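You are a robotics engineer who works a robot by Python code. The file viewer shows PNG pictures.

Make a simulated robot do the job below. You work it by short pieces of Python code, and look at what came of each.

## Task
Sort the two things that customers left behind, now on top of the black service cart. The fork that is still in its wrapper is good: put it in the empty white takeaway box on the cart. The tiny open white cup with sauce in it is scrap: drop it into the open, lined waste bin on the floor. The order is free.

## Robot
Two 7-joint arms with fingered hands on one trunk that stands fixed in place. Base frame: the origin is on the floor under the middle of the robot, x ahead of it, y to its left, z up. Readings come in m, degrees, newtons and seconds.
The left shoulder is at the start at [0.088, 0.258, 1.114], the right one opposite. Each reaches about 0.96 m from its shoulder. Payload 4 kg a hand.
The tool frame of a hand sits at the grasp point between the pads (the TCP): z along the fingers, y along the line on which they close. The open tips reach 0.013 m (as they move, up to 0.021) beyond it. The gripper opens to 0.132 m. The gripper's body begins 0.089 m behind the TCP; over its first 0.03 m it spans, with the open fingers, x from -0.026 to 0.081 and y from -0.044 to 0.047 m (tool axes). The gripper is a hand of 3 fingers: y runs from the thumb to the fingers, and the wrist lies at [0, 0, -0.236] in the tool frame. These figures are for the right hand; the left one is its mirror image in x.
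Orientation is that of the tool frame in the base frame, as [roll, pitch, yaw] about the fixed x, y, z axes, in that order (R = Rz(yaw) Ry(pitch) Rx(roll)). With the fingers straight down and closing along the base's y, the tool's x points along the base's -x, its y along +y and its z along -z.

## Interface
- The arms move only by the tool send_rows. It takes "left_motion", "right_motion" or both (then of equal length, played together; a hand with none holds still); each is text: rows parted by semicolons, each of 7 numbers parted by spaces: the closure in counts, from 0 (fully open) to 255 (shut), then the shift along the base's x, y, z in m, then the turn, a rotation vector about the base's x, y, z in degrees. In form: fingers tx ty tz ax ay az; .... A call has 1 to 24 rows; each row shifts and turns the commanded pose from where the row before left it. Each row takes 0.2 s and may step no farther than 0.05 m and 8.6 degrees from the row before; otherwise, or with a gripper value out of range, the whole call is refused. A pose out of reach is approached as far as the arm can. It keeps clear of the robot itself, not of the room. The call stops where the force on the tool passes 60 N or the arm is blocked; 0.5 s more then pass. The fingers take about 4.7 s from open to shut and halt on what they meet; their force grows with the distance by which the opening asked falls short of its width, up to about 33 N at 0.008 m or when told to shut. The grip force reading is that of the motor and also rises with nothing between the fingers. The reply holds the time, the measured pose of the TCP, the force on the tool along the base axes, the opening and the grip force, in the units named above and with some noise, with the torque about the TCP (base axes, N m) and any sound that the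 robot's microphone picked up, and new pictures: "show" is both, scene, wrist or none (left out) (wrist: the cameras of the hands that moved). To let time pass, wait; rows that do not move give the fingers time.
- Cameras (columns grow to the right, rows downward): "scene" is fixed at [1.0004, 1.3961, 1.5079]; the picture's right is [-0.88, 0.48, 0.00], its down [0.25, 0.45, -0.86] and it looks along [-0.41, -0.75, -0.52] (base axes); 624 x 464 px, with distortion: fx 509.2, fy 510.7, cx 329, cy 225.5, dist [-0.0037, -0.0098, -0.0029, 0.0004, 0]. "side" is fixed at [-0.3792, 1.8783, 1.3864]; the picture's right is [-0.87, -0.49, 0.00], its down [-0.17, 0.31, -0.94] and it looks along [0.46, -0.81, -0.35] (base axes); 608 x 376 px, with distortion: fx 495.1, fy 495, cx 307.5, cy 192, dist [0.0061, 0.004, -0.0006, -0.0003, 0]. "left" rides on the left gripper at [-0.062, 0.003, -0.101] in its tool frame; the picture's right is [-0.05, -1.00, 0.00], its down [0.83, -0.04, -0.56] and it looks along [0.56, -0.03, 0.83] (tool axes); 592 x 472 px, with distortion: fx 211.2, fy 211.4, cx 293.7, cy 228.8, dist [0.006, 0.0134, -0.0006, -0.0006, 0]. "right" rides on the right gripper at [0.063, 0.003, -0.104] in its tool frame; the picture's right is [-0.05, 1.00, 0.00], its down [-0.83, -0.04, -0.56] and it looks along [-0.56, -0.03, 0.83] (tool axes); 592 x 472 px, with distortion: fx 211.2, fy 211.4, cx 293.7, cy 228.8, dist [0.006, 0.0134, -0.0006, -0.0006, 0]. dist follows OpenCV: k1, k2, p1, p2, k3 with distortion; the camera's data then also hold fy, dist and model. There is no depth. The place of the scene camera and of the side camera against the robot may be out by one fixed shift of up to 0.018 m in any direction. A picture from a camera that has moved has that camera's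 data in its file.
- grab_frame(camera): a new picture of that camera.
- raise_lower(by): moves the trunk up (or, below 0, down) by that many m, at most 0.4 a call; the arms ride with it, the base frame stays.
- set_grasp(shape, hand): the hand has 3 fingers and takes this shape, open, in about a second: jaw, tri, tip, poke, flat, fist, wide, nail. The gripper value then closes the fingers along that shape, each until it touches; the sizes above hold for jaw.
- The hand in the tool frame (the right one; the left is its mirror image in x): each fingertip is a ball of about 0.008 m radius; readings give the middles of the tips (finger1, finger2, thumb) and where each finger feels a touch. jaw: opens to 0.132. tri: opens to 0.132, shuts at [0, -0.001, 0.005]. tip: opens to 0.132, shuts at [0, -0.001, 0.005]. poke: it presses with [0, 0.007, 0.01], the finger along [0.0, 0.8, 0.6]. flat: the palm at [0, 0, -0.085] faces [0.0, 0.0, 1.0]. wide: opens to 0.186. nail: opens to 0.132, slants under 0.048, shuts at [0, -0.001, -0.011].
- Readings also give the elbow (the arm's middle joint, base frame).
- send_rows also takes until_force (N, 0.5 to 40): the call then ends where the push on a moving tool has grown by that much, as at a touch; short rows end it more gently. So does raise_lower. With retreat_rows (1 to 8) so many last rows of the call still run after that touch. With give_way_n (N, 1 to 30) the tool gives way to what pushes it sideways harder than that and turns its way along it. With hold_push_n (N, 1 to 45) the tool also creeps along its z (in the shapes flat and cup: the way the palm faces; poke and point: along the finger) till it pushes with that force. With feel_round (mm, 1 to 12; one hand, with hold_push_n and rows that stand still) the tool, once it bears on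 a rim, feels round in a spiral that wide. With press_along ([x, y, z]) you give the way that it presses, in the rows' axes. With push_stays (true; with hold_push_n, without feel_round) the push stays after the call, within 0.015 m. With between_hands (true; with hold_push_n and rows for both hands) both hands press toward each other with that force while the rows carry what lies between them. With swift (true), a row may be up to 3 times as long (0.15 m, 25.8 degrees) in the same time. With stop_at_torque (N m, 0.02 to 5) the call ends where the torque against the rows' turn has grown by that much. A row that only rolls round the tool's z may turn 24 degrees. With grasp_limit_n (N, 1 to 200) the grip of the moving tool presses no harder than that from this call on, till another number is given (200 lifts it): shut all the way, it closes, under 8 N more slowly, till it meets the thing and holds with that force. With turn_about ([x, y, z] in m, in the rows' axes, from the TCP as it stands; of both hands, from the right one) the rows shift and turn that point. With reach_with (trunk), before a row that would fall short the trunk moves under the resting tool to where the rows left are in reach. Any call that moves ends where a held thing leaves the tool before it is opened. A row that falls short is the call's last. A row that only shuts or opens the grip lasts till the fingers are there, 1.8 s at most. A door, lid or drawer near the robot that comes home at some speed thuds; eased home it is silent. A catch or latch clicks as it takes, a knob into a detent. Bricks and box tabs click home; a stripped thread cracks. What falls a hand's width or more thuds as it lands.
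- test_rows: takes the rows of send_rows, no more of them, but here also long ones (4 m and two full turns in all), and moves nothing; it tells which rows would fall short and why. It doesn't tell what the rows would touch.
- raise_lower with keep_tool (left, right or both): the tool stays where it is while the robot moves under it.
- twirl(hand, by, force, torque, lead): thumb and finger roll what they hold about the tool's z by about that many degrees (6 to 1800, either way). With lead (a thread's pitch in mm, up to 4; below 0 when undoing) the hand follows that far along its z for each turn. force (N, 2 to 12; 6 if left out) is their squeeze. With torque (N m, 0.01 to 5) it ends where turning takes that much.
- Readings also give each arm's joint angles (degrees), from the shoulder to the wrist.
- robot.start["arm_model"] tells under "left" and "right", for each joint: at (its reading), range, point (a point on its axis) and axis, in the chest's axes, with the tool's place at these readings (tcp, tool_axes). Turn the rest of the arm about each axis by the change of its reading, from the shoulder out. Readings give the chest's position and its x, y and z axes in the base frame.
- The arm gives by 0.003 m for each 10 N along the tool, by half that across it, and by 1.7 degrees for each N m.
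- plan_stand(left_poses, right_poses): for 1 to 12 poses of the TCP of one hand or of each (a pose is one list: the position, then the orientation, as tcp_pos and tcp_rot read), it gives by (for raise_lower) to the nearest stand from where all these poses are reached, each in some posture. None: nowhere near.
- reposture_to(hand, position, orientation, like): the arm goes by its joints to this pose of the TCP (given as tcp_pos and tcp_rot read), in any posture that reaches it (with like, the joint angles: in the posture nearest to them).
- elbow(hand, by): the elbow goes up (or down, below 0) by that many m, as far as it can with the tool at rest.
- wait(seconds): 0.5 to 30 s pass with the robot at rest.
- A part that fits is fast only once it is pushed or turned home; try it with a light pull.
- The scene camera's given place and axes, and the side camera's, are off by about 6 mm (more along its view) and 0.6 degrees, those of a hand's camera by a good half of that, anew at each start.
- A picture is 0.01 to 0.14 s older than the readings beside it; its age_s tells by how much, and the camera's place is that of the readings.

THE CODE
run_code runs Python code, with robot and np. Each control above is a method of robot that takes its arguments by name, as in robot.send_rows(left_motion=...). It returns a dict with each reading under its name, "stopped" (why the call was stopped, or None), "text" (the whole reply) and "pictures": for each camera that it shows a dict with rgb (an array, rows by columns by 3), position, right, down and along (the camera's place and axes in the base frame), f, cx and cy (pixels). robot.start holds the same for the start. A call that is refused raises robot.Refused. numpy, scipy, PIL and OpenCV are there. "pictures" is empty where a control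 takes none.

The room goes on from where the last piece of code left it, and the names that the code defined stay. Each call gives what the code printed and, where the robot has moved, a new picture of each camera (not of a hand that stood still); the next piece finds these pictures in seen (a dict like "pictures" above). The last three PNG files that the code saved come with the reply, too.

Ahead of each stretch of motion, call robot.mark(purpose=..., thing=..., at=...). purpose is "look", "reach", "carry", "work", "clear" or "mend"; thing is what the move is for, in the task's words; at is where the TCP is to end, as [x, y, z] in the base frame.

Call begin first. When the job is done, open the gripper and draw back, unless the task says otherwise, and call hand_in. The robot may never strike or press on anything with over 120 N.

Request:
begin()

```text
The code runs in /workdir/runs/start0.
clock: 0.0
left_tcp_pos: [0.3263, 0.4053, 1.1308]
left_tcp_rot: [180.0, 0.0, -180.0]
left_wrist_force: [0.6, -0.8, -0.3]
left_torque: [0.04, 0.0, -0.03]
left_width: 0.132
left_grip_force: 0.1
left_shape: jaw
left_fingertips: [[-0.0121, 0.0741, 0.0052], [0.0118, 0.0741, 0.0045], [0.0001, -0.0753, 0.0046]]
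left_joint angles: [55.7, 122.7, -14.5, 119.3, -52.7, 103.4, -72.5]
left_elbow: [-0.0066, 0.5484, 1.2673]
right_tcp_pos: [0.5776, 0.0494, 1.2325]
right_tcp_rot: [-179.9, 0.0, 179.9]
right_wrist_force: [0.4, -1.4, -0.4]
right_torque: [-0.02, -0.02, 0.03]
right_width: 0.1319
right_grip_force: 0.1
right_shape: jaw
right_fingertips: [[0.0121, 0.0736, 0.0057], [-0.0115, 0.0743, 0.0051], [0.0, -0.0755, 0.004]]
right_joint angles: [136.0, 0.8, -77.1, 61.6, 114.5, -115.1, -19.9]
right_elbow: [0.3729, -0.2305, 1.3018]
trunk travel left (down, up): [-0.156, 0.305]
chest position: [0.0535, 0.0022, 1.1221]
chest axes: [[0.9709, -0.0003, -0.2394], [-0.0002, 1.0, -0.002], [0.2394, 0.002, 0.9709]]
at 0 s; pictures: scene, right, left, side
```

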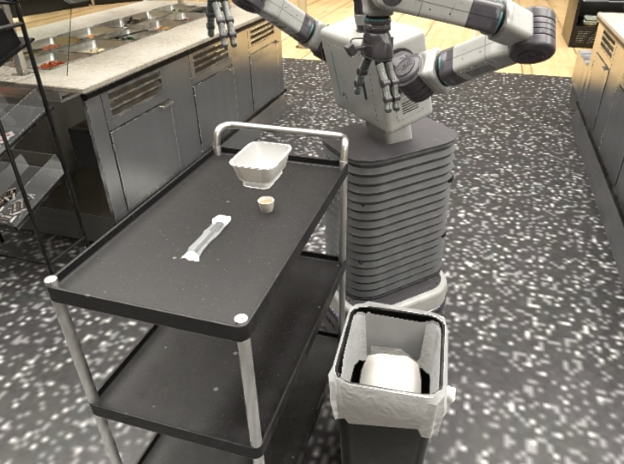

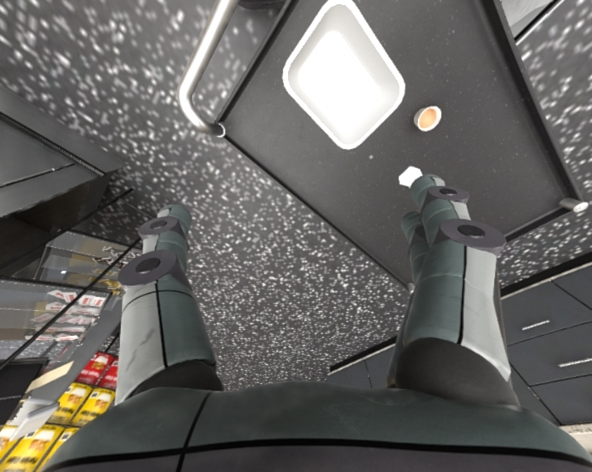

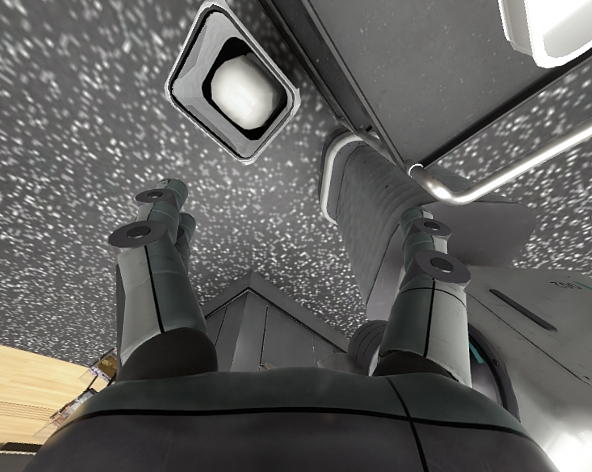

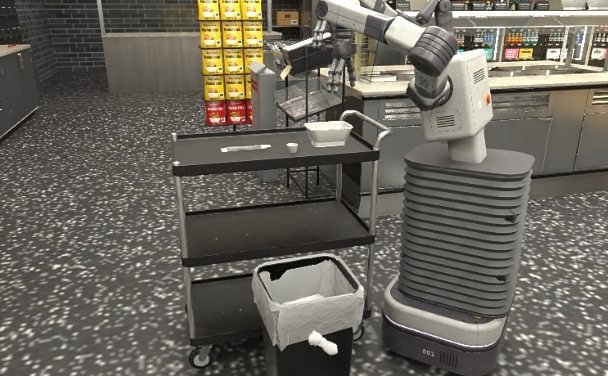

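```python
import cv2
from PIL import Image
S=robot.start
print(S.keys())
P=S['pictures']
for k,v in P.items():
    print(k,{a:(b if a!='rgb' else b.shape) for a,b in v.items()})
print(S['arm_model'])
def crop(p,x0,y0,x1,y1,s,name):
    im=Image.fromarray(np.asarray(p['rgb']).astype(np.uint8)).crop((x0,y0,x1,y1)).resize((int((x1-x0)*s),int((y1-y0)*s)),Image.BICUBIC)
    im.save(name)
crop(P['scene'],160,120,320,280,6,'a.png')
crop(P['side'],200,100,400,180,6,'b.png')
crop(P['right'],270,0,470,200,5,'c.png')
```

```text
dict_keys(['stopped', 'text', 'clock', 'left_tcp_pos', 'left_tcp_rot', 'left_wrist_force', 'left_torque', 'left_width', 'left_grip_force', 'left_shape', 'left_fingertips', 'left_joint angles', 'left_elbow', 'right_tcp_pos', 'right_tcp_rot', 'right_wrist_force', 'right_torque', 'right_width', 'right_grip_force', 'right_shape', 'right_fingertips', 'right_joint angles', 'right_elbow', 'trunk travel left (down, up)', 'chest position', 'chest axes', 'pictures', 'arm_model'])
scene {'position': array([1.0004, 1.3961, 1.5079]), 'right': array([-0.8785,  0.4778,  0.    ]), 'down': array([ 0.2471,  0.4543, -0.8559]), 'along': array([-0.409 , -0.7519, -0.5171]), 'f': 509.2, 'cx': 329.0, 'cy': 225.5, 'fy': 510.7, 'dist': array([-0.0037, -0.0098, -0.0029,  0.0004,  0.    ]), 'model': 'radial', 'age_s': 0.028, 'rgb': (464, 624, 3)}
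right {'position': array([0.5144, 0.053 , 1.3359]), 'right': array([0.0517, 0.9987, 0.002 ]), 'down': array([ 0.8312, -0.0442,  0.5542]), 'along': array([ 0.5536, -0.027 , -0.8324]), 'f': 211.2, 'cx': 293.7, 'cy': 228.8, 'fy': 211.4, 'dist': array([ 0.006 ,  0.0134, -0.0006, -0.0006,  0.    ]), 'model': 'radial', 'age_s': 0.025, 'rgb': (472, 592, 3)}
left {'position': array([0.3865, 0.4085, 1.2333]), 'right': array([ 0.0523, -0.9986,  0.0018]), 'down': array([-0.8305, -0.0425,  0.5554]), 'along': array([-0.5546, -0.0306, -0.8316]), 'f': 211.2, 'cx': 293.7, 'cy': 228.8, 'fy': 211.4, 'dist': array([ 0.006 ,  0.0134, -0.0006, -0.0006,  0.    ]), 'model': 'radial', 'age_s': 0.038, 'rgb': (472, 592, 3)}
side {'position': array([-0.3792,  1.8783,  1.3864]), 'right': array([-0.8695, -0.4939,  0.    ]), 'down': array([-0.1742,  0.3067, -0.9357]), 'along': array([ 0.4621, -0.8137, -0.3527]), 'f': 495.1, 'cx': 307.5, 'cy': 192.0, 'fy': 495.0, 'dist': array([ 0.0061,  0.004 , -0.0006, -0.0003,  0.    ]), 'model': 'radial', 'age_s': 0.039, 'rgb': (376, 608, 3)}
{'left': {'at': [55.75, 122.71, -14.54, 119.26, -52.74, 103.37, -72.48], 'range': [[-66.0, 170.0], [-23.0, 147.0], [-147.0, 147.0], [2.0, 144.0], [-164.0, 164.0], [-115.0, 115.0], [-172.0, 172.0]], 'point': [[0.0356, 0.1824, 0.0005], [0.0355, 0.2559, 0.0007], [-0.0101, 0.3416, 0.0317], [-0.0941, 0.5457, 0.1255], [0.0052, 0.5359, 0.1979], [0.2001, 0.3995, 0.3064], [0.2134, 0.3996, 0.253]], 'axis': [[0.0005, -1.0, -0.002], [0.5597, -0.0014, 0.8287], [0.4482, -0.8406, -0.3041], [0.5342, 0.5246, -0.6629], [-0.8444, 0.2934, -0.4483], [0.291, 0.9537, 0.0761], [-0.2424, -0.0034, 0.9702]], 'slides': [False, False, False, False, False, False, False], 'tcp': [0.2574, 0.4003, 0.0771], 'tool_axes': [[-0.9702, -0.0003, -0.2424], [-0.0012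, 1.0, 0.0032], [0.2424, 0.0034, -0.9702]]}, 'right': {'at': [135.98, 0.77, -77.14, 61.57, 114.53, -115.13, -19.92], 'range': [[-66.0, 170.0], [-23.0, 147.0], [-147.0, 147.0], [2.0, 144.0], [-164.0, 164.0], [-115.0, 115.0], [-172.0, 172.0]], 'point': [[0.0357, -0.1869, -0.0002], [0.0358, -0.2605, -0.0003], [0.1063, -0.2619, 0.0732], [0.2661, -0.2347, 0.25], [0.3109, -0.1484, 0.3257], [0.4199, 0.0446, 0.4643], [0.4332, 0.0448, 0.411]], 'axis': [[0.0005, -1.0, -0.002], [0.7217, 0.0017, -0.6922], [0.6922, -0.0146, 0.7216], [-0.7056, -0.2242, 0.6722], [0.1958, 0.85, 0.489], [0.9125, -0.3406, 0.2266], [0.242, 0.0029, -0.9703]], 'slides': [False, False, False, False, False, False, False], 'tcp': [0.4771, 0.0453, 0.235], 'tool_axes': [[-0.9703, -0.0001, -0.242], [-0.0008, 1.0, 0.0028], [0.242, 0.0029, -0.9703]]}}
at 0 s; pictures: a.png, b.png, c.png
```

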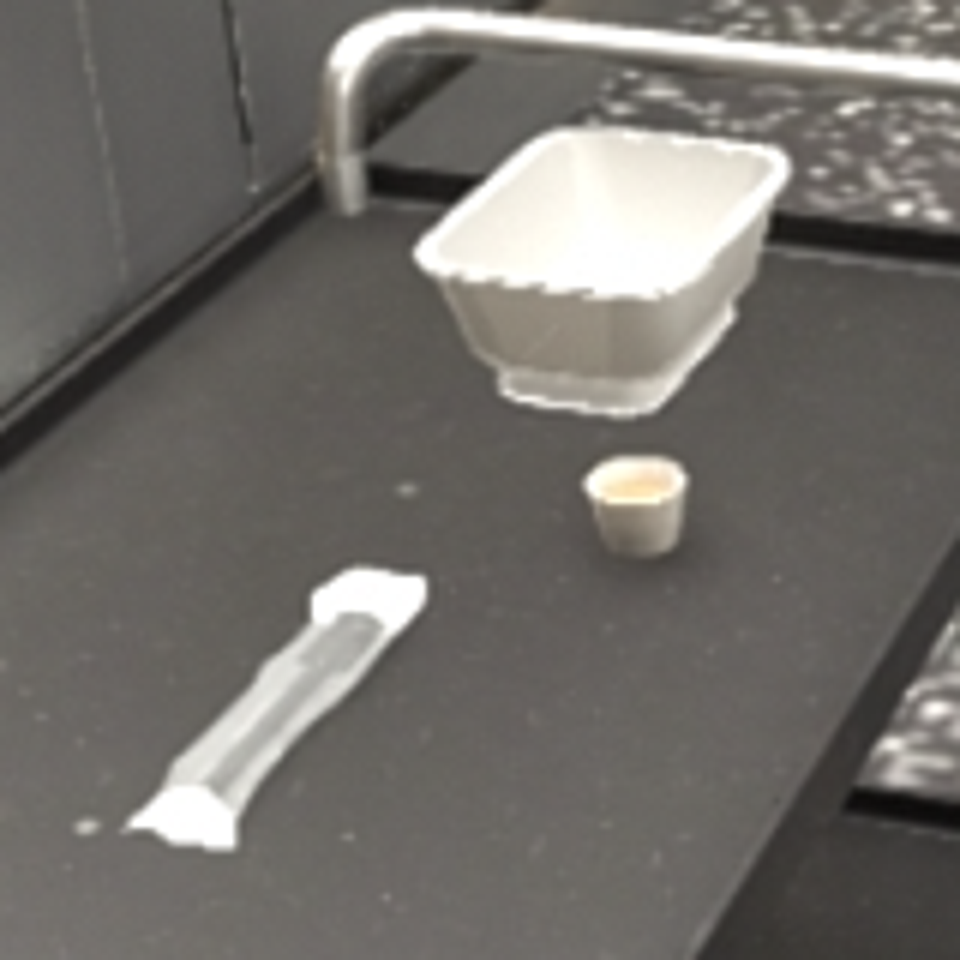

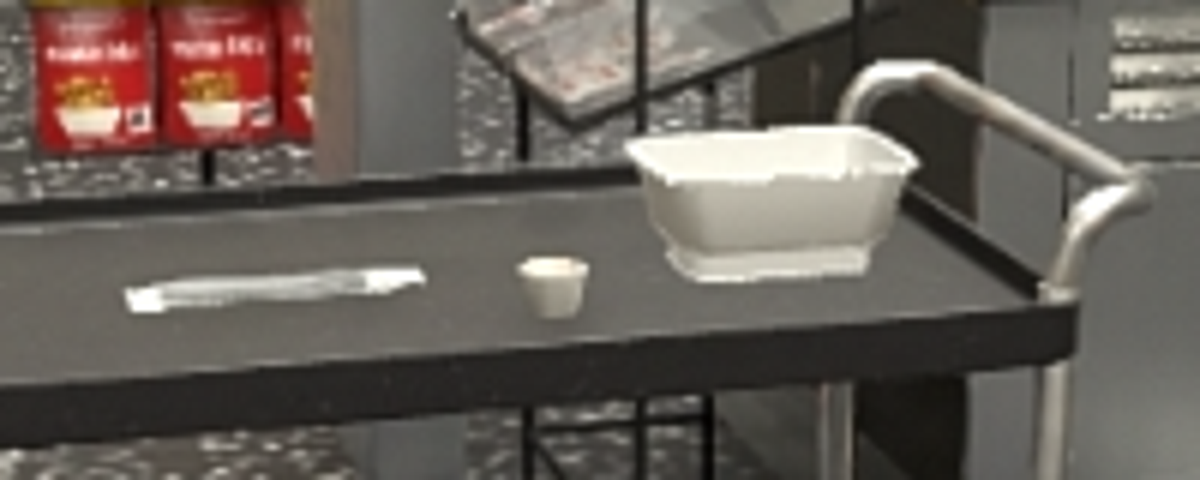

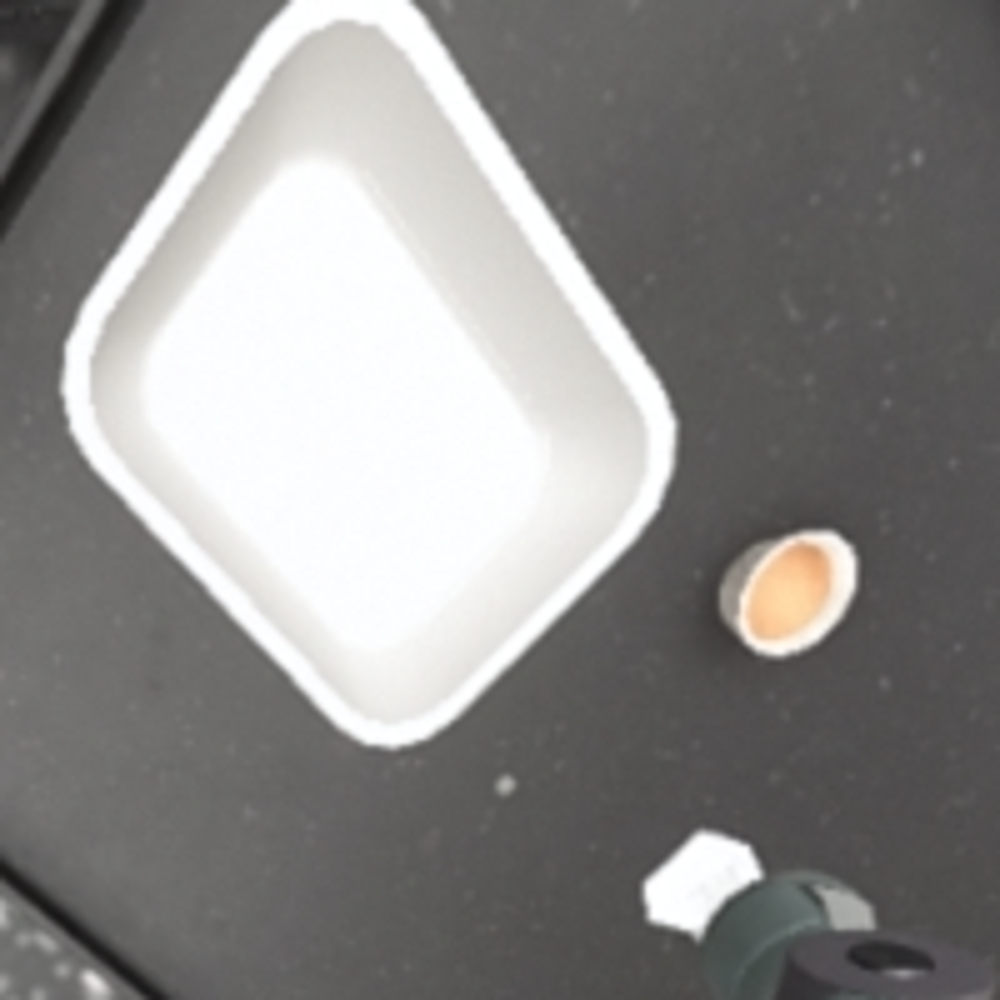

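```python
from scipy.spatial.transform import Rotation as Rot
def ray(p,u,v):
    K=np.array([[p['f'],0,p['cx']],[0,p['fy'],p['cy']],[0,0,1]])
    x=cv2.undistortPoints(np.array([[[u,v]]],float),K,np.array(p['dist'],float))[0,0]
    d=x[0]*np.array(p['right'])+x[1]*np.array(p['down'])+np.array(p['along'])
    return np.array(p['position']),d/np.linalg.norm(d)
def proj(p,X):
    X=np.atleast_2d(X)-p['position']
    c=np.c_[X@p['right'],X@p['down'],X@p['along']]
    K=np.array([[p['f'],0,p['cx']],[0,p['fy'],p['cy']],[0,0,1]])
    return cv2.projectPoints(c,np.zeros(3),np.zeros(3),K,np.array(p['dist'],float))[0][:,0]
def tri(obs):
    A=np.zeros((3,3));b=np.zeros(3);rs=[]
    for p,u,v in obs:
        o,d=ray(p,u,v);M=np.eye(3)-np.outer(d,d);A+=M;b+=M@o;rs.append((o,M))
    X=np.linalg.solve(A,b)
    return X.round(4),[round(float(np.linalg.norm(M@(X-o))),4) for o,M in rs]
def onz(p,u,v,z):
    o,d=ray(p,u,v);return (o+d*(z-o[2])/d[2]).round(4)
sc=lambda X,Y:(P['scene'],160+X/6-.5,120+Y/6-.5)
sd=lambda X,Y:(P['side'],200+X/6-.5,100+Y/6-.5)
rt=lambda X,Y:(P['right'],270+X/5-.5,Y/5-.5)
print('cup rim',tri([sc(636,480),sd(553,266),rt(797,594)]), tri([sc(636,480),sd(553,266)]))
print('cup bottom',tri([sc(641,537),sd(553,309)]))
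print('speck',tri([sc(407,489),rt(505,785)]))
print('fork end near box',tri([sc(388,572),sd(420,274),rt(675,860)]),tri([sc(388,572),sd(420,274)]))
print('fork far end',tri([sc(180,838),sd(130,300)]))
print('box corners')
print(tri([sc(415,255),sd(628,146),rt(388,748)]))
print(tri([sc(670,295),sd(670,180),rt(675,445)]))
print(tri([sc(560,130),sd(850,128),rt(63,375)]))
print(tri([sc(788,155),sd(915,163)]))
crop(P['scene'],310,280,470,464,5,'a.png')
crop(P['side'],230,230,390,376,6,'b.png')
crop(P['left'],140,0,340,200,5,'c.png')
```

```text
cup rim (array([0.5845, 0.3034, 0.8877]), [0.007, 0.0011, 0.0075]) (array([0.5895, 0.2972, 0.8855]), [0.0011, 0.0011])
cup bottom (array([0.5893, 0.2977, 0.8573]), [0.0007, 0.0007])
speck (array([0.658 , 0.2147, 0.8578]), [0.0086, 0.0086])
fork end near box (array([0.6935, 0.2945, 0.8658]), [0.0079, 0.0008, 0.0083]) (array([0.6994, 0.2865, 0.8637]), [0.0002, 0.0002])
fork far end (array([0.8285, 0.4315, 0.8615]), [0.0021, 0.0021])
box corners
(array([0.6212, 0.1437, 0.9329]), [0.0094, 0.0019, 0.0088])
(array([0.5357, 0.229 , 0.9334]), [0.0056, 0.0049, 0.0095])
(array([0.5069, 0.0336, 0.9356]), [0.01, 0.0008, 0.0096])
(array([0.4253, 0.1028, 0.9324]), [0.001, 0.001])
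at 0 s; pictures: a.png, b.png, c.png
```

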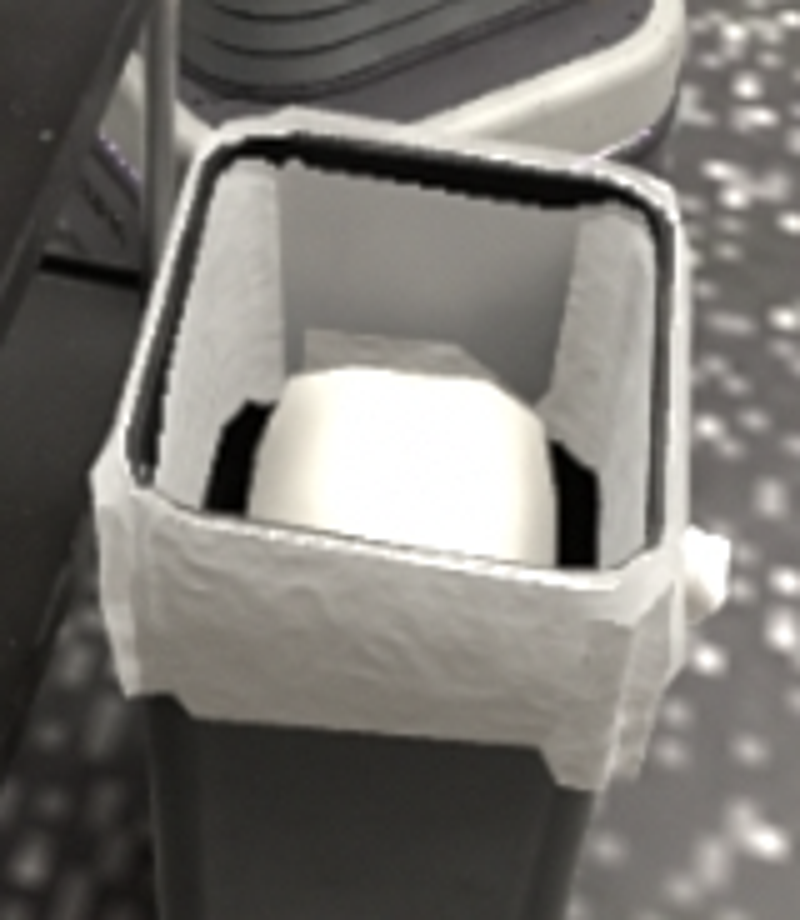

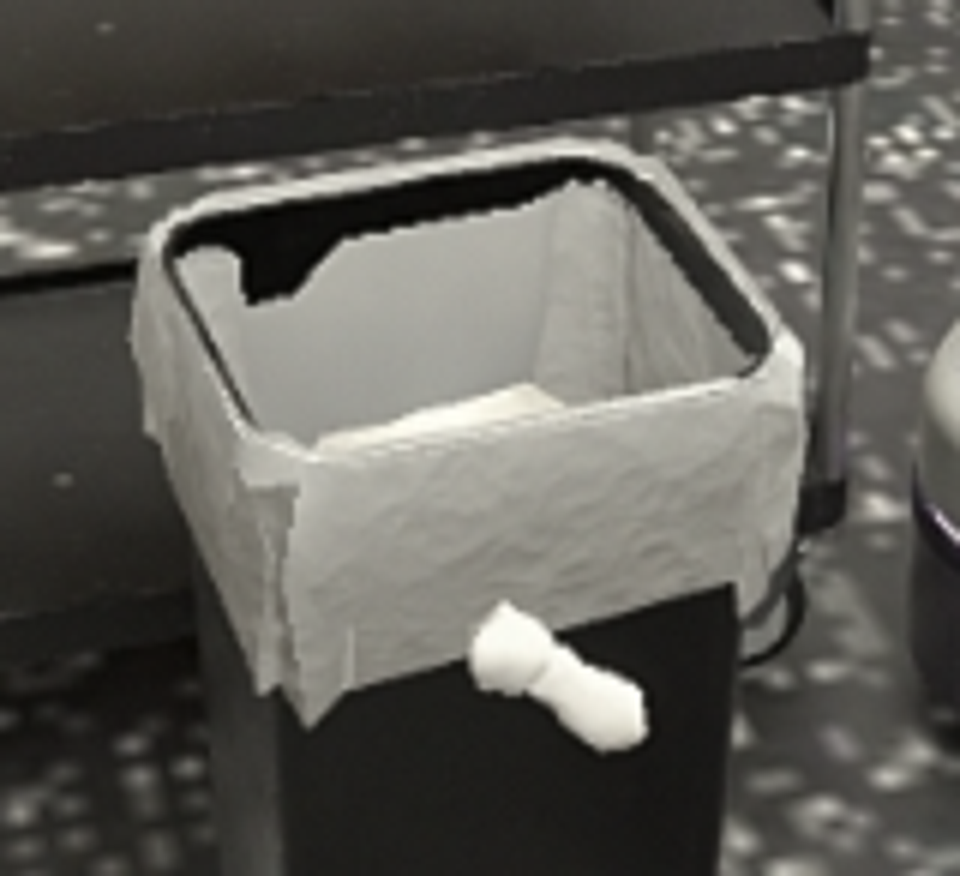

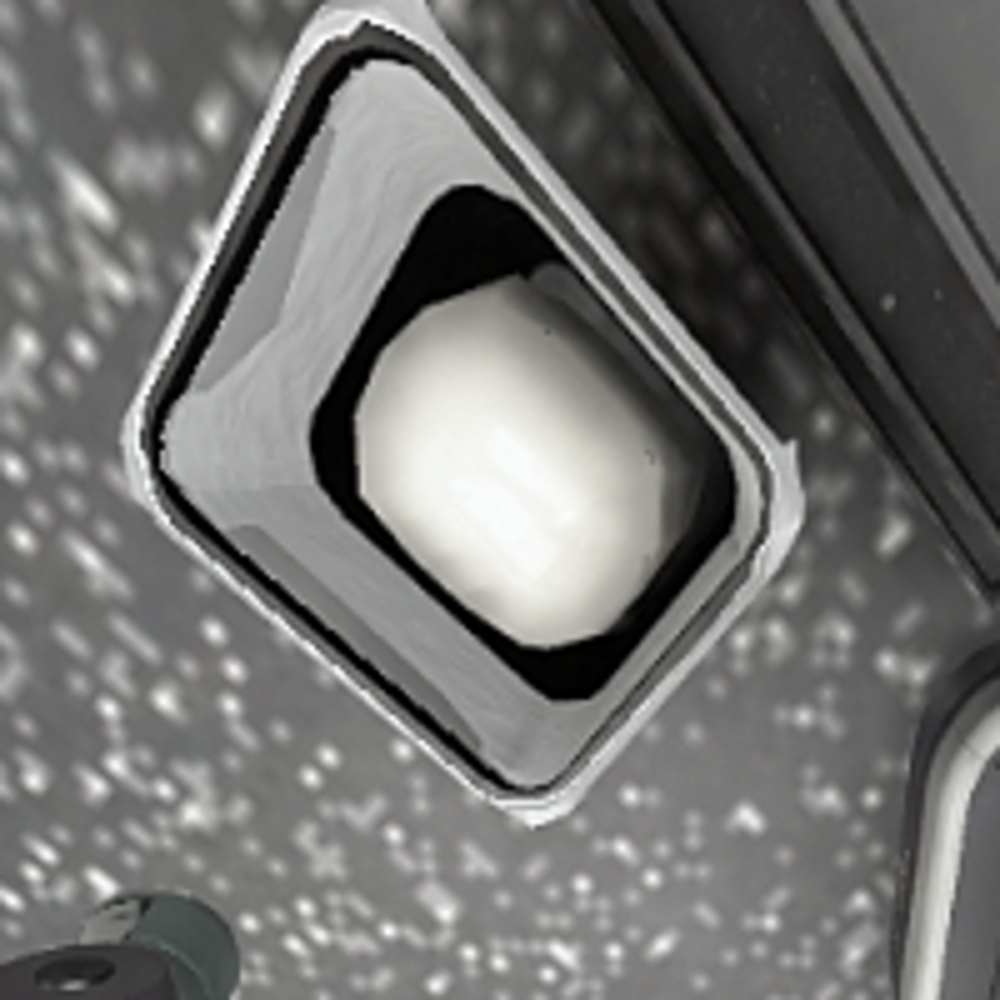

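```python
sc2=lambda X,Y:(P['scene'],310+X/5-.5,280+Y/5-.5)
sd2=lambda X,Y:(P['side'],230+X/6-.5,230+Y/6-.5)
lf=lambda X,Y:(P['left'],140+X/5-.5,Y/5-.5)
for n,o in dict(my=[sc2(225,145),sd2(590,160),lf(770,490)],mx=[sc2(655,195),sd2(770,360),lf(530,795)],py=[sc2(645,570),sd2(270,450),lf(150,455)],px=[sc2(135,490),sd2(170,240),lf(365,30)]).items():
    print(n,tri(o),tri(o[:2]))
print('heap top',tri([sc2(400,450),lf(520,480)]))
def toolR(rot): return Rot.from_euler('xyz',rot,degrees=True).as_matrix()
from PIL import ImageDraw
def overlay(p,pts,box,s,name):
    x0,y0,x1,y1=box
    im=Image.fromarray(np.asarray(p['rgb']).astype(np.uint8)).crop(box).resize((int((x1-x0)*s),int((y1-y0)*s)),Image.BICUBIC)
    d=ImageDraw.Draw(im)
    for u,v in proj(p,np.array(pts,float)):
        X=(u+.5-x0)*s;Y=(v+.5-y0)*s
        d.ellipse((X-3,Y-3,X+3,Y+3),outline='red',fill='red')
    im.save(name)
def tips(r,h): return np.array(r[h+'_tcp_pos'])+np.array(r[h+'_fingertips'])@toolR(r[h+'_tcp_rot']).T
T=np.r_[tips(S,'left'),tips(S,'right')]
overlay(P['scene'],T,(190,0,430,130),5,'a.png')
overlay(P['side'],T,(290,0,400,110),8,'b.png')
crop(P['left'],0,0,592,472,2,'c.png')
```

```text
my (array([0.3675, 0.4042, 0.5083]), [0.0058, 0.0026, 0.0069]) (array([0.3715, 0.4   , 0.5059]), [0.0016, 0.0016])
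mx (array([0.1769, 0.5598, 0.5073]), [0.0027, 0.0018, 0.0017]) (array([0.1761, 0.561 , 0.5083]), [0.002, 0.002])
py (array([0.3593, 0.769 , 0.5059]), [0.0063, 0.0094, 0.0084]) (array([0.3611, 0.7799, 0.5159]), [0.0023, 0.0023])
px (array([0.5416, 0.6079, 0.502 ]), [0.0074, 0.0043, 0.0098]) (array([0.5478, 0.6044, 0.5008]), [0.0021, 0.0021])
heap top (array([0.3539, 0.5713, 0.4025]), [0.0005, 0.0005])
at 0 s; pictures: a.png, b.png, c.png
```

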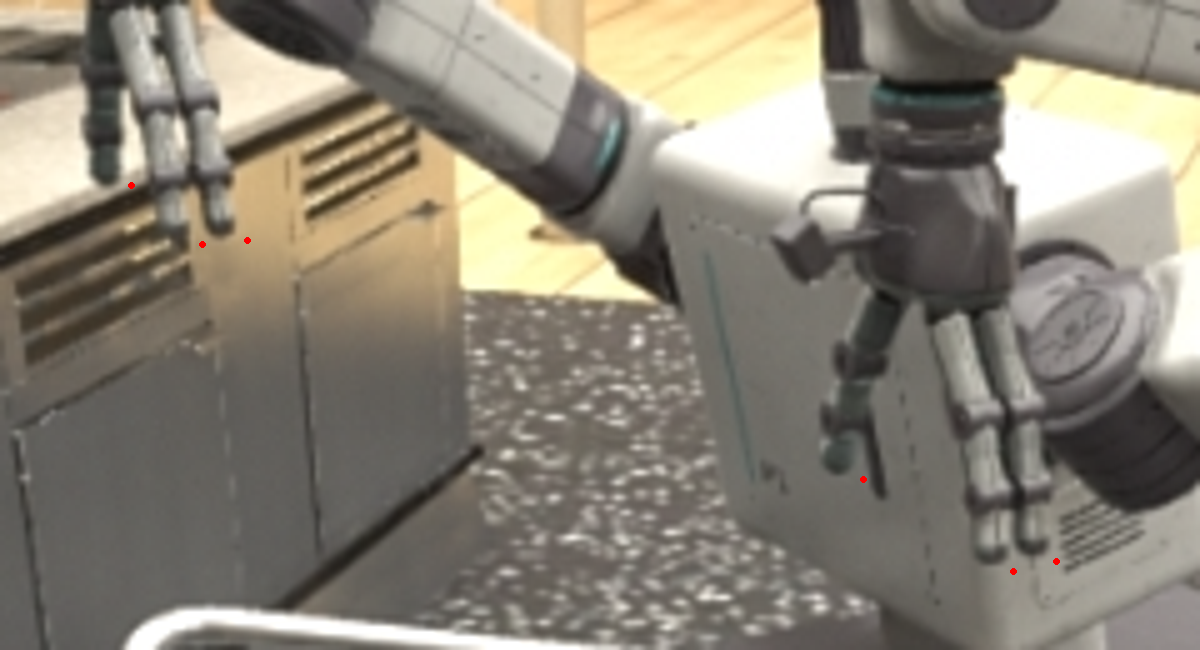

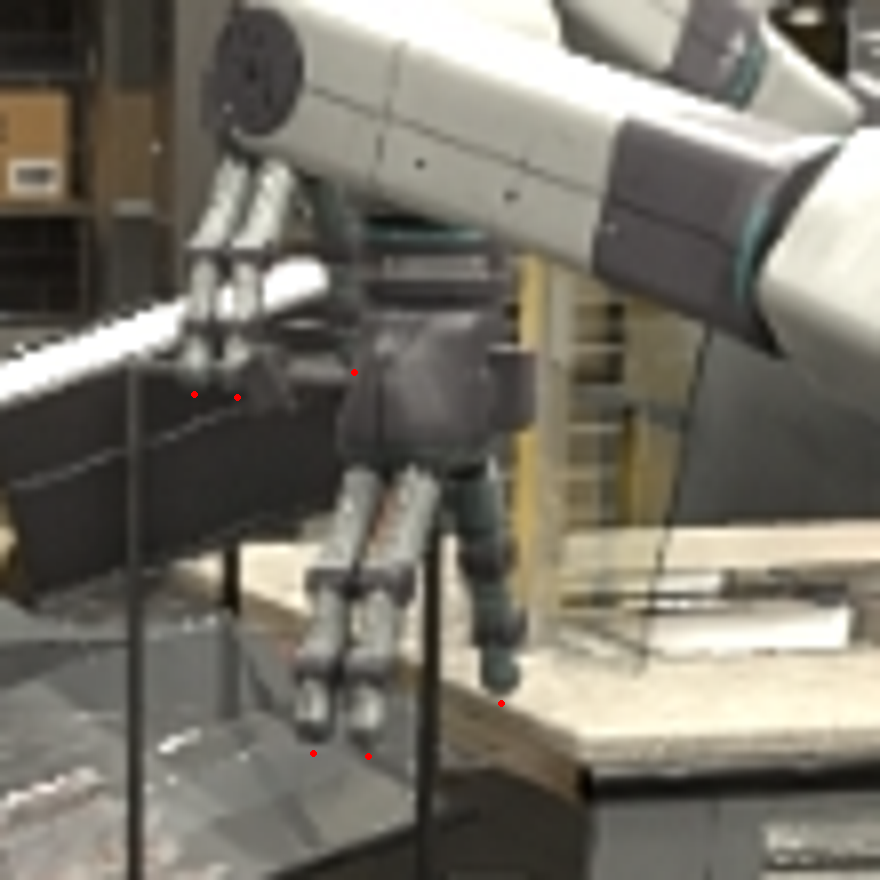

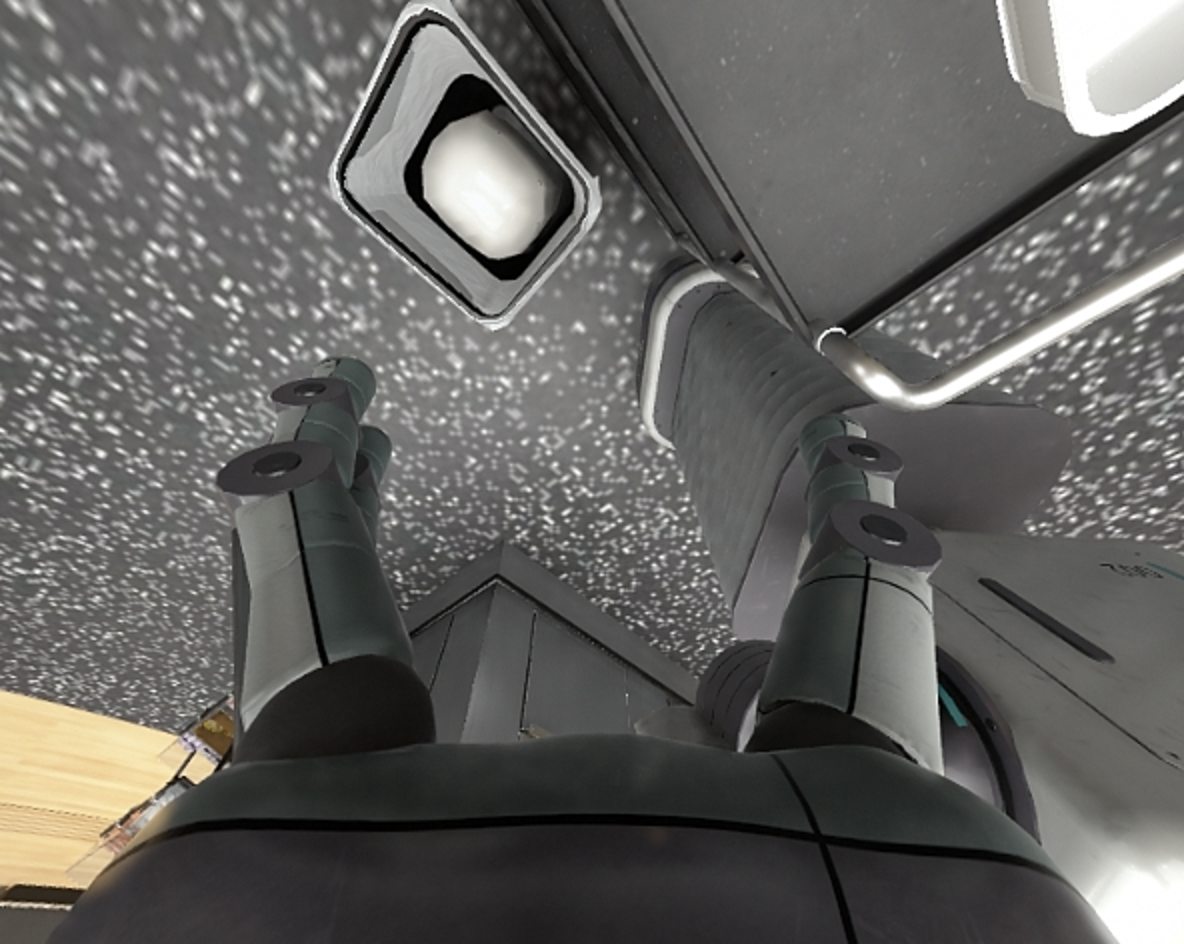

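```python
from scipy.optimize import least_squares
for k in P: P[k]['name']=k
def cp(p,x0,y0,s): return lambda X,Y:(p,x0+X/s-.5,y0+Y/s-.5)
sc3=cp(P['scene'],190,0,5); sd3=cp(P['side'],290,0,8)
TL=tips(S,'left');TR=tips(S,'right');print(TL,TR)
known=[(sc3(989,545),TL[0]),(sc3(1032,538),TL[1]),(sc3(838,457),TL[2]),(sc3(173,224),TR[1]),(sc3(219,219),TR[0]),(sc3(105,168),TR[2]),
(sd3(314,722),TL[0]),(sd3(367,725),TL[1]),(sd3(500,676),TL[2]),(sd3(195,362),TR[1]),(sd3(237,364),TR[0])]
feat=dict(cup=([sc(636,480),sd(553,266),rt(797,594)],.5),speck=([sc(407,489),rt(505,785)],.4),
 my=([sc2(225,145),sd2(590,160),lf(770,490)],2.5),mx=([sc2(655,195),sd2(770,360),lf(530,795)],2.5),py=([sc2(645,570),sd2(270,450),lf(150,455)],3),px=([sc2(135,490),sd2(170,240),lf(365,30)],3),
 cupb=([sc(641,537),sd(553,309)],1),
 f1=([sc(388,572),sd(420,274),rt(675,860)],1.5),f2=([sc(180,838),sd(130,300)],1.5),
 b1=([sc(415,255),sd(628,146),rt(388,748)],2),b2=([sc(670,295),sd(670,180),rt(675,445)],2),b3=([sc(560,130),sd(850,128),rt(63,375)],2),b4=([sc(788,155),sd(915,163)],2),
 post=([(P['scene'],240.5,318),(P['side'],175.5,163),(P['right'],581,207)],1.5))
names=['scene','side','left','right']
def adj(p,x):
    i=names.index(p['name']);t=x[3+6*i:6+6*i];w=x[6+6*i:9+6*i]
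    A=np.c_[p['right'],p['down'],p['along']]
    q=dict(p);q['position']=p['position']+A@t+(x[:3] if i<2 else 0)
    B=A@Rot.from_rotvec(w).as_matrix();q['right'],q['down'],q['along']=B.T
    return q
def BA():
    global XC,F
    ks=list(feat)
    x0=np.r_[np.zeros(27),np.concatenate([tri(feat[k][0])[0] for k in ks])]
    sig=np.r_[[.01]*3,([.004,.004,.008]+[.007]*3)*2,([.0025]*3+[.004]*3)*2]
    def res(x):
        r=[x[:27]/sig]
        for (p,u,v),X in known: r.append((proj(adj(p,x),X)[0]-[u,v])/.7)
        for j,k in enumerate(ks):
            for p,u,v in feat[k][0]: r.append((proj(adj(p,x),x[27+3*j:30+3*j])[0]-[u,v])/feat[k][1])
        return np.concatenate(r)
    s=least_squares(res,x0,x_scale=.01)
    XC=s.x[:27];F={k:s.x[27+3*j:30+3*j] for j,k in enumerate(ks)}
    print('cost',s.cost,len(s.fun));print(XC.round(4))
    for k in F: print(k,F[k].round(4))
BA()
```

```text
[[0.3384 0.4794 1.1256]
 [0.3145 0.4794 1.1263]
 [0.3262 0.33   1.1262]] [[ 0.56562846  0.12301095  1.22667155]
 [ 0.58922964  0.1236708   1.22727033]
 [ 0.57746822 -0.02610675  1.22863178]]
cost 7.441039800232122 125
[-0.0034  0.0033 -0.0075  0.0018  0.0017  0.0009 -0.0008  0.004   0.0041
 -0.0001 -0.0007  0.0038 -0.0027  0.0002 -0.0024 -0.0008  0.0001 -0.0006
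  0.0005 -0.0017 -0.0008 -0.0011  0.0014  0.0016 -0.002  -0.0027 -0.0001]
cup [0.5815 0.3084 0.8767]
speck [0.6553 0.2175 0.8486]
my [0.3625 0.4086 0.4974]
mx [0.1714 0.5669 0.4975]
py [0.3534 0.7764 0.4961]
px [0.5367 0.6128 0.4919]
cupb [0.5811 0.3082 0.8484]
f1 [0.6911 0.2979 0.8558]
f2 [0.8202 0.4394 0.8512]
b1 [0.618  0.1462 0.9231]
b2 [0.5303 0.232  0.9209]
b3 [0.5008 0.0344 0.9235]
b4 [0.4174 0.117  0.9238]
post [0.7972 0.7085 0.8778]
at 0 s; pictures: none, as the robot has not moved
```

```python
C={k:adj(P[k],XC) for k in P}
def rect(p,z,c,half,name=None,res=0.0004,yaw=0,grid=0.02):
    n=int(2*half/res);a=(np.arange(n)-n/2+.5)*res
    U,V=np.meshgrid(a,-a)
    cy,sy=np.cos(np.radians(yaw)),np.sin(np.radians(yaw))
    X=np.c_[(c[0]+cy*U-sy*V).ravel(),(c[1]+sy*U+cy*V).ravel(),np.full(n*n,z)]
    uv=proj(p,X).reshape(n,n,2).astype(np.float32)
    im=cv2.remap(np.asarray(p['rgb']).astype(np.uint8),uv[...,0],uv[...,1],cv2.INTER_CUBIC)
    im=np.ascontiguousarray(im)
    if grid:
        for g in np.arange(-int(half/grid),int(half/grid)+1)*grid:
            for h in np.arange(-int(half/grid),int(half/grid)+1)*grid:
                cv2.circle(im,(int(round(n/2+g/res)),int(round(n/2-h/res))),3 if abs(g)+abs(h)<1e-6 else 1,(255,0,0),-1)
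    if name: Image.fromarray(im).save(name)
    return im
Image.fromarray(np.hstack([rect(C[k],0.923,(0.517,0.132),0.12,yaw=45) for k in ('right','scene')])).save('a.png')
Image.fromarray(np.hstack([rect(C[k],0.853,(0.517,0.132),0.12,yaw=45) for k in ('right','scene')])).save('b.png')
Image.fromarray(np.hstack([rect(C[k],0.854,(0.756,0.368),0.12,yaw=47) for k in ('scene','side')])).save('c.png')
```

```text
at 0 s; pictures: a.png, b.png, c.png
```

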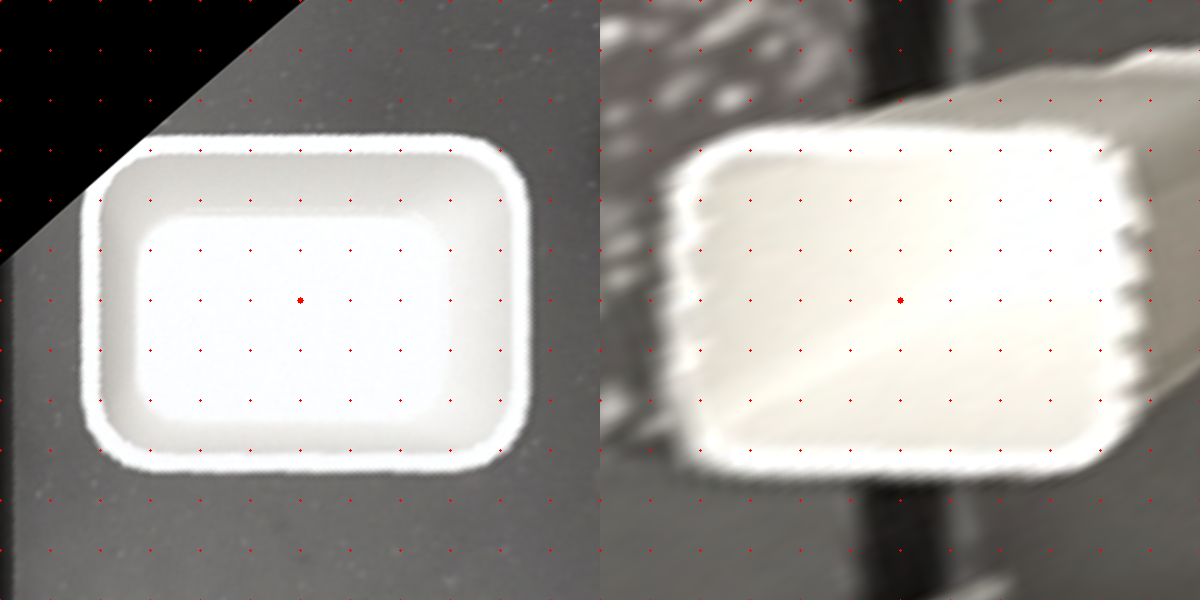

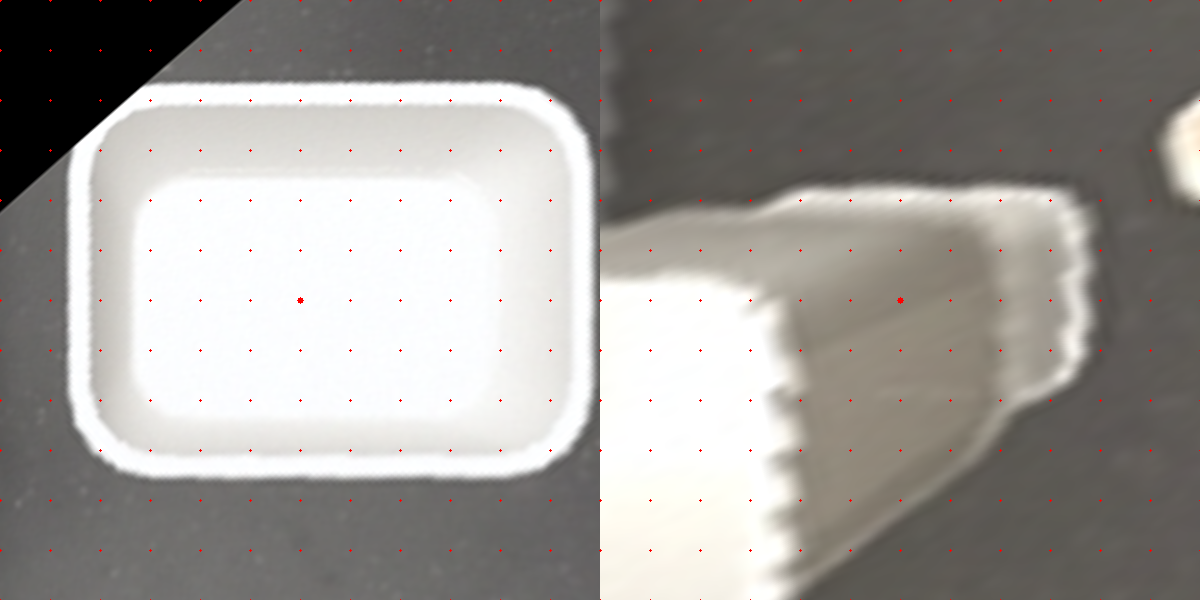

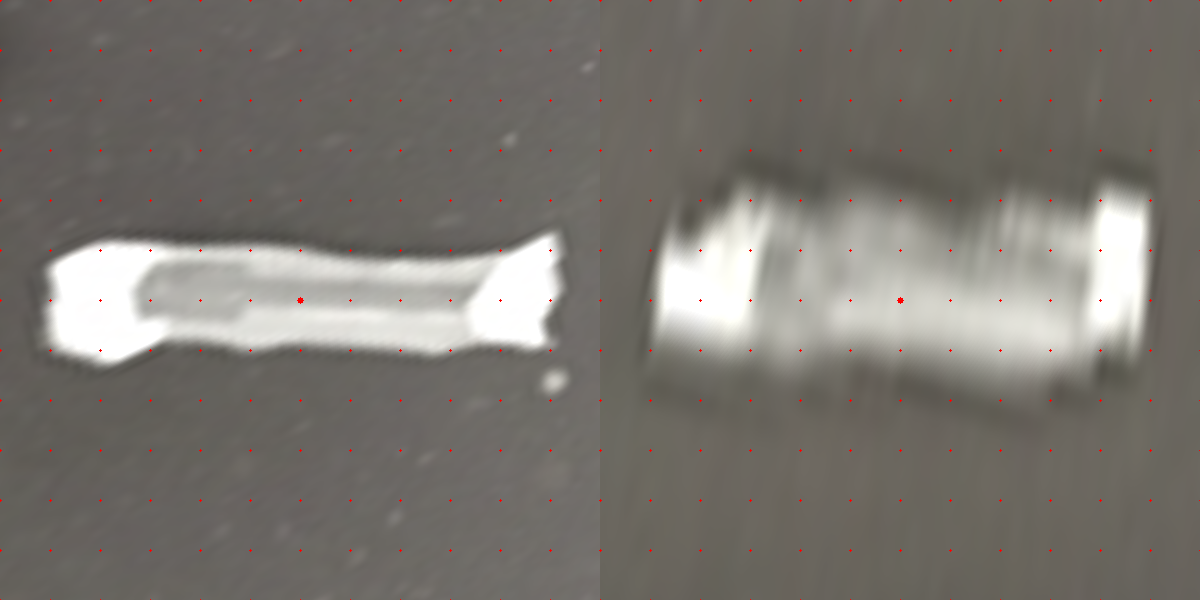

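```python
def avg(cam,n=6):
    ps=[robot.grab_frame(camera=cam) for i in range(n)]
    ps=[p['pictures'][cam] if 'pictures' in p else p for p in ps]
    q=dict(ps[-1]);q['rgb']=np.mean([p['rgb'] for p in ps],0).round().astype(np.uint8);q['name']=cam
    for k in ('position','right','down','along'): q[k]=np.mean([p[k] for p in ps],0)
    return q
A_sc=avg('scene');A_sd=avg('side')
crop(A_sc,170,190,290,270,10,'a.png')
Image.fromarray(A_sd['rgb']).crop((215,135,305,160)).resize((1260,350),Image.NEAREST).save('b.png')
def Rz(a): return Rot.from_euler('z',a,degrees=True)
R0=Rot.from_euler('xyz',[180,0,180],degrees=True)
def eul(R): return R.as_euler('xyz',degrees=True).round(2).tolist()
u=np.array([np.cos(np.radians(45)),np.sin(np.radians(45)),0]);w=np.array([-u[1],u[0],0])
Rf=Rz(47)*R0
Rb=Rot.from_rotvec(-w*np.radians(25))*Rz(45)*R0
print(Rb.as_matrix().round(2))
poses=[[0.756,0.369,0.85]+eul(Rf),[0.53,0.145,0.90]+eul(Rb),[0.5815,0.308,0.87]+eul(Rz(45)*R0),[0.355,0.59,0.48]+eul(Rz(45)*R0)]
print(robot.plan_stand(left_poses=poses)['text'])
def longrows(p0,Rs,wps,g=0):
    out=[];p=np.array(p0);R=Rs
    for q,Q in wps:
        out.append(' '.join([str(g)]+['%.4f'%x for x in np.array(q)-p]+['%.2f'%x for x in (Q*R.inv()).as_rotvec(degrees=True)]));p=np.array(q);R=Q
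    return '; '.join(out)
wps=[([0.756,0.369,0.95],Rf),([0.756,0.369,0.845],Rf),([0.756,0.369,0.96],Rf),([0.55,0.165,1.0],Rb),([0.53,0.145,0.90],Rb),([0.52,0.135,0.99],Rb),([0.5815,0.308,0.97],Rz(45)*R0),([0.5815,0.308,0.87],Rz(45)*R0),([0.5815,0.308,0.95],Rz(45)*R0),([0.355,0.59,0.93],Rz(45)*R0),([0.355,0.59,0.48],Rz(45)*R0)]
L=longrows(S['left_tcp_pos'],R0,wps)
print(robot.test_rows(left_motion=L)['text'])
Rr='; '.join(['0 -0.08 -0.28 -0.04 0 0 0']+['0 0 0 0 0 0 0']*(len(wps)-1))
print(robot.test_rows(left_motion=L,right_motion=Rr)['text'])
```

```text
[[-0.64 -0.71  0.3 ]
 [-0.64  0.71  0.3 ]
 [-0.42  0.   -0.91]]
by: -0.1
left hand would fall short: row 2, 4, 5, 6, 7 (row 2: joint 1, 2 at its end (1 is at the shoulder); short by 0.012 m and 0.0 degrees; another posture of the arm reaches the last pose; with reach_with the robot looks for a place from which the rows are in reach)
left fingertips at the last pose, as now bent (base frame): [[0.31, 0.649, 0.477], [0.293, 0.632, 0.477], [0.406, 0.535, 0.478]]
left hand would fall short: row 2 (row 2: joint 1, 2 at its end (1 is at the shoulder); short by 0.012 m and 0.0 degrees; another posture of the arm reaches the last pose; with reach_with the robot looks for a place from which the rows are in reach)
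left fingertips at the last pose, as now bent (base frame): [[0.31, 0.649, 0.477], [0.293, 0.632, 0.477], [0.406, 0.535, 0.478]]
right fingertips at the last pose, as now bent (base frame): [[0.484, -0.157, 1.189], [0.508, -0.157, 1.189], [0.496, -0.306, 1.19]]
at 0 s; pictures: scene, side, a.png, b.png
```

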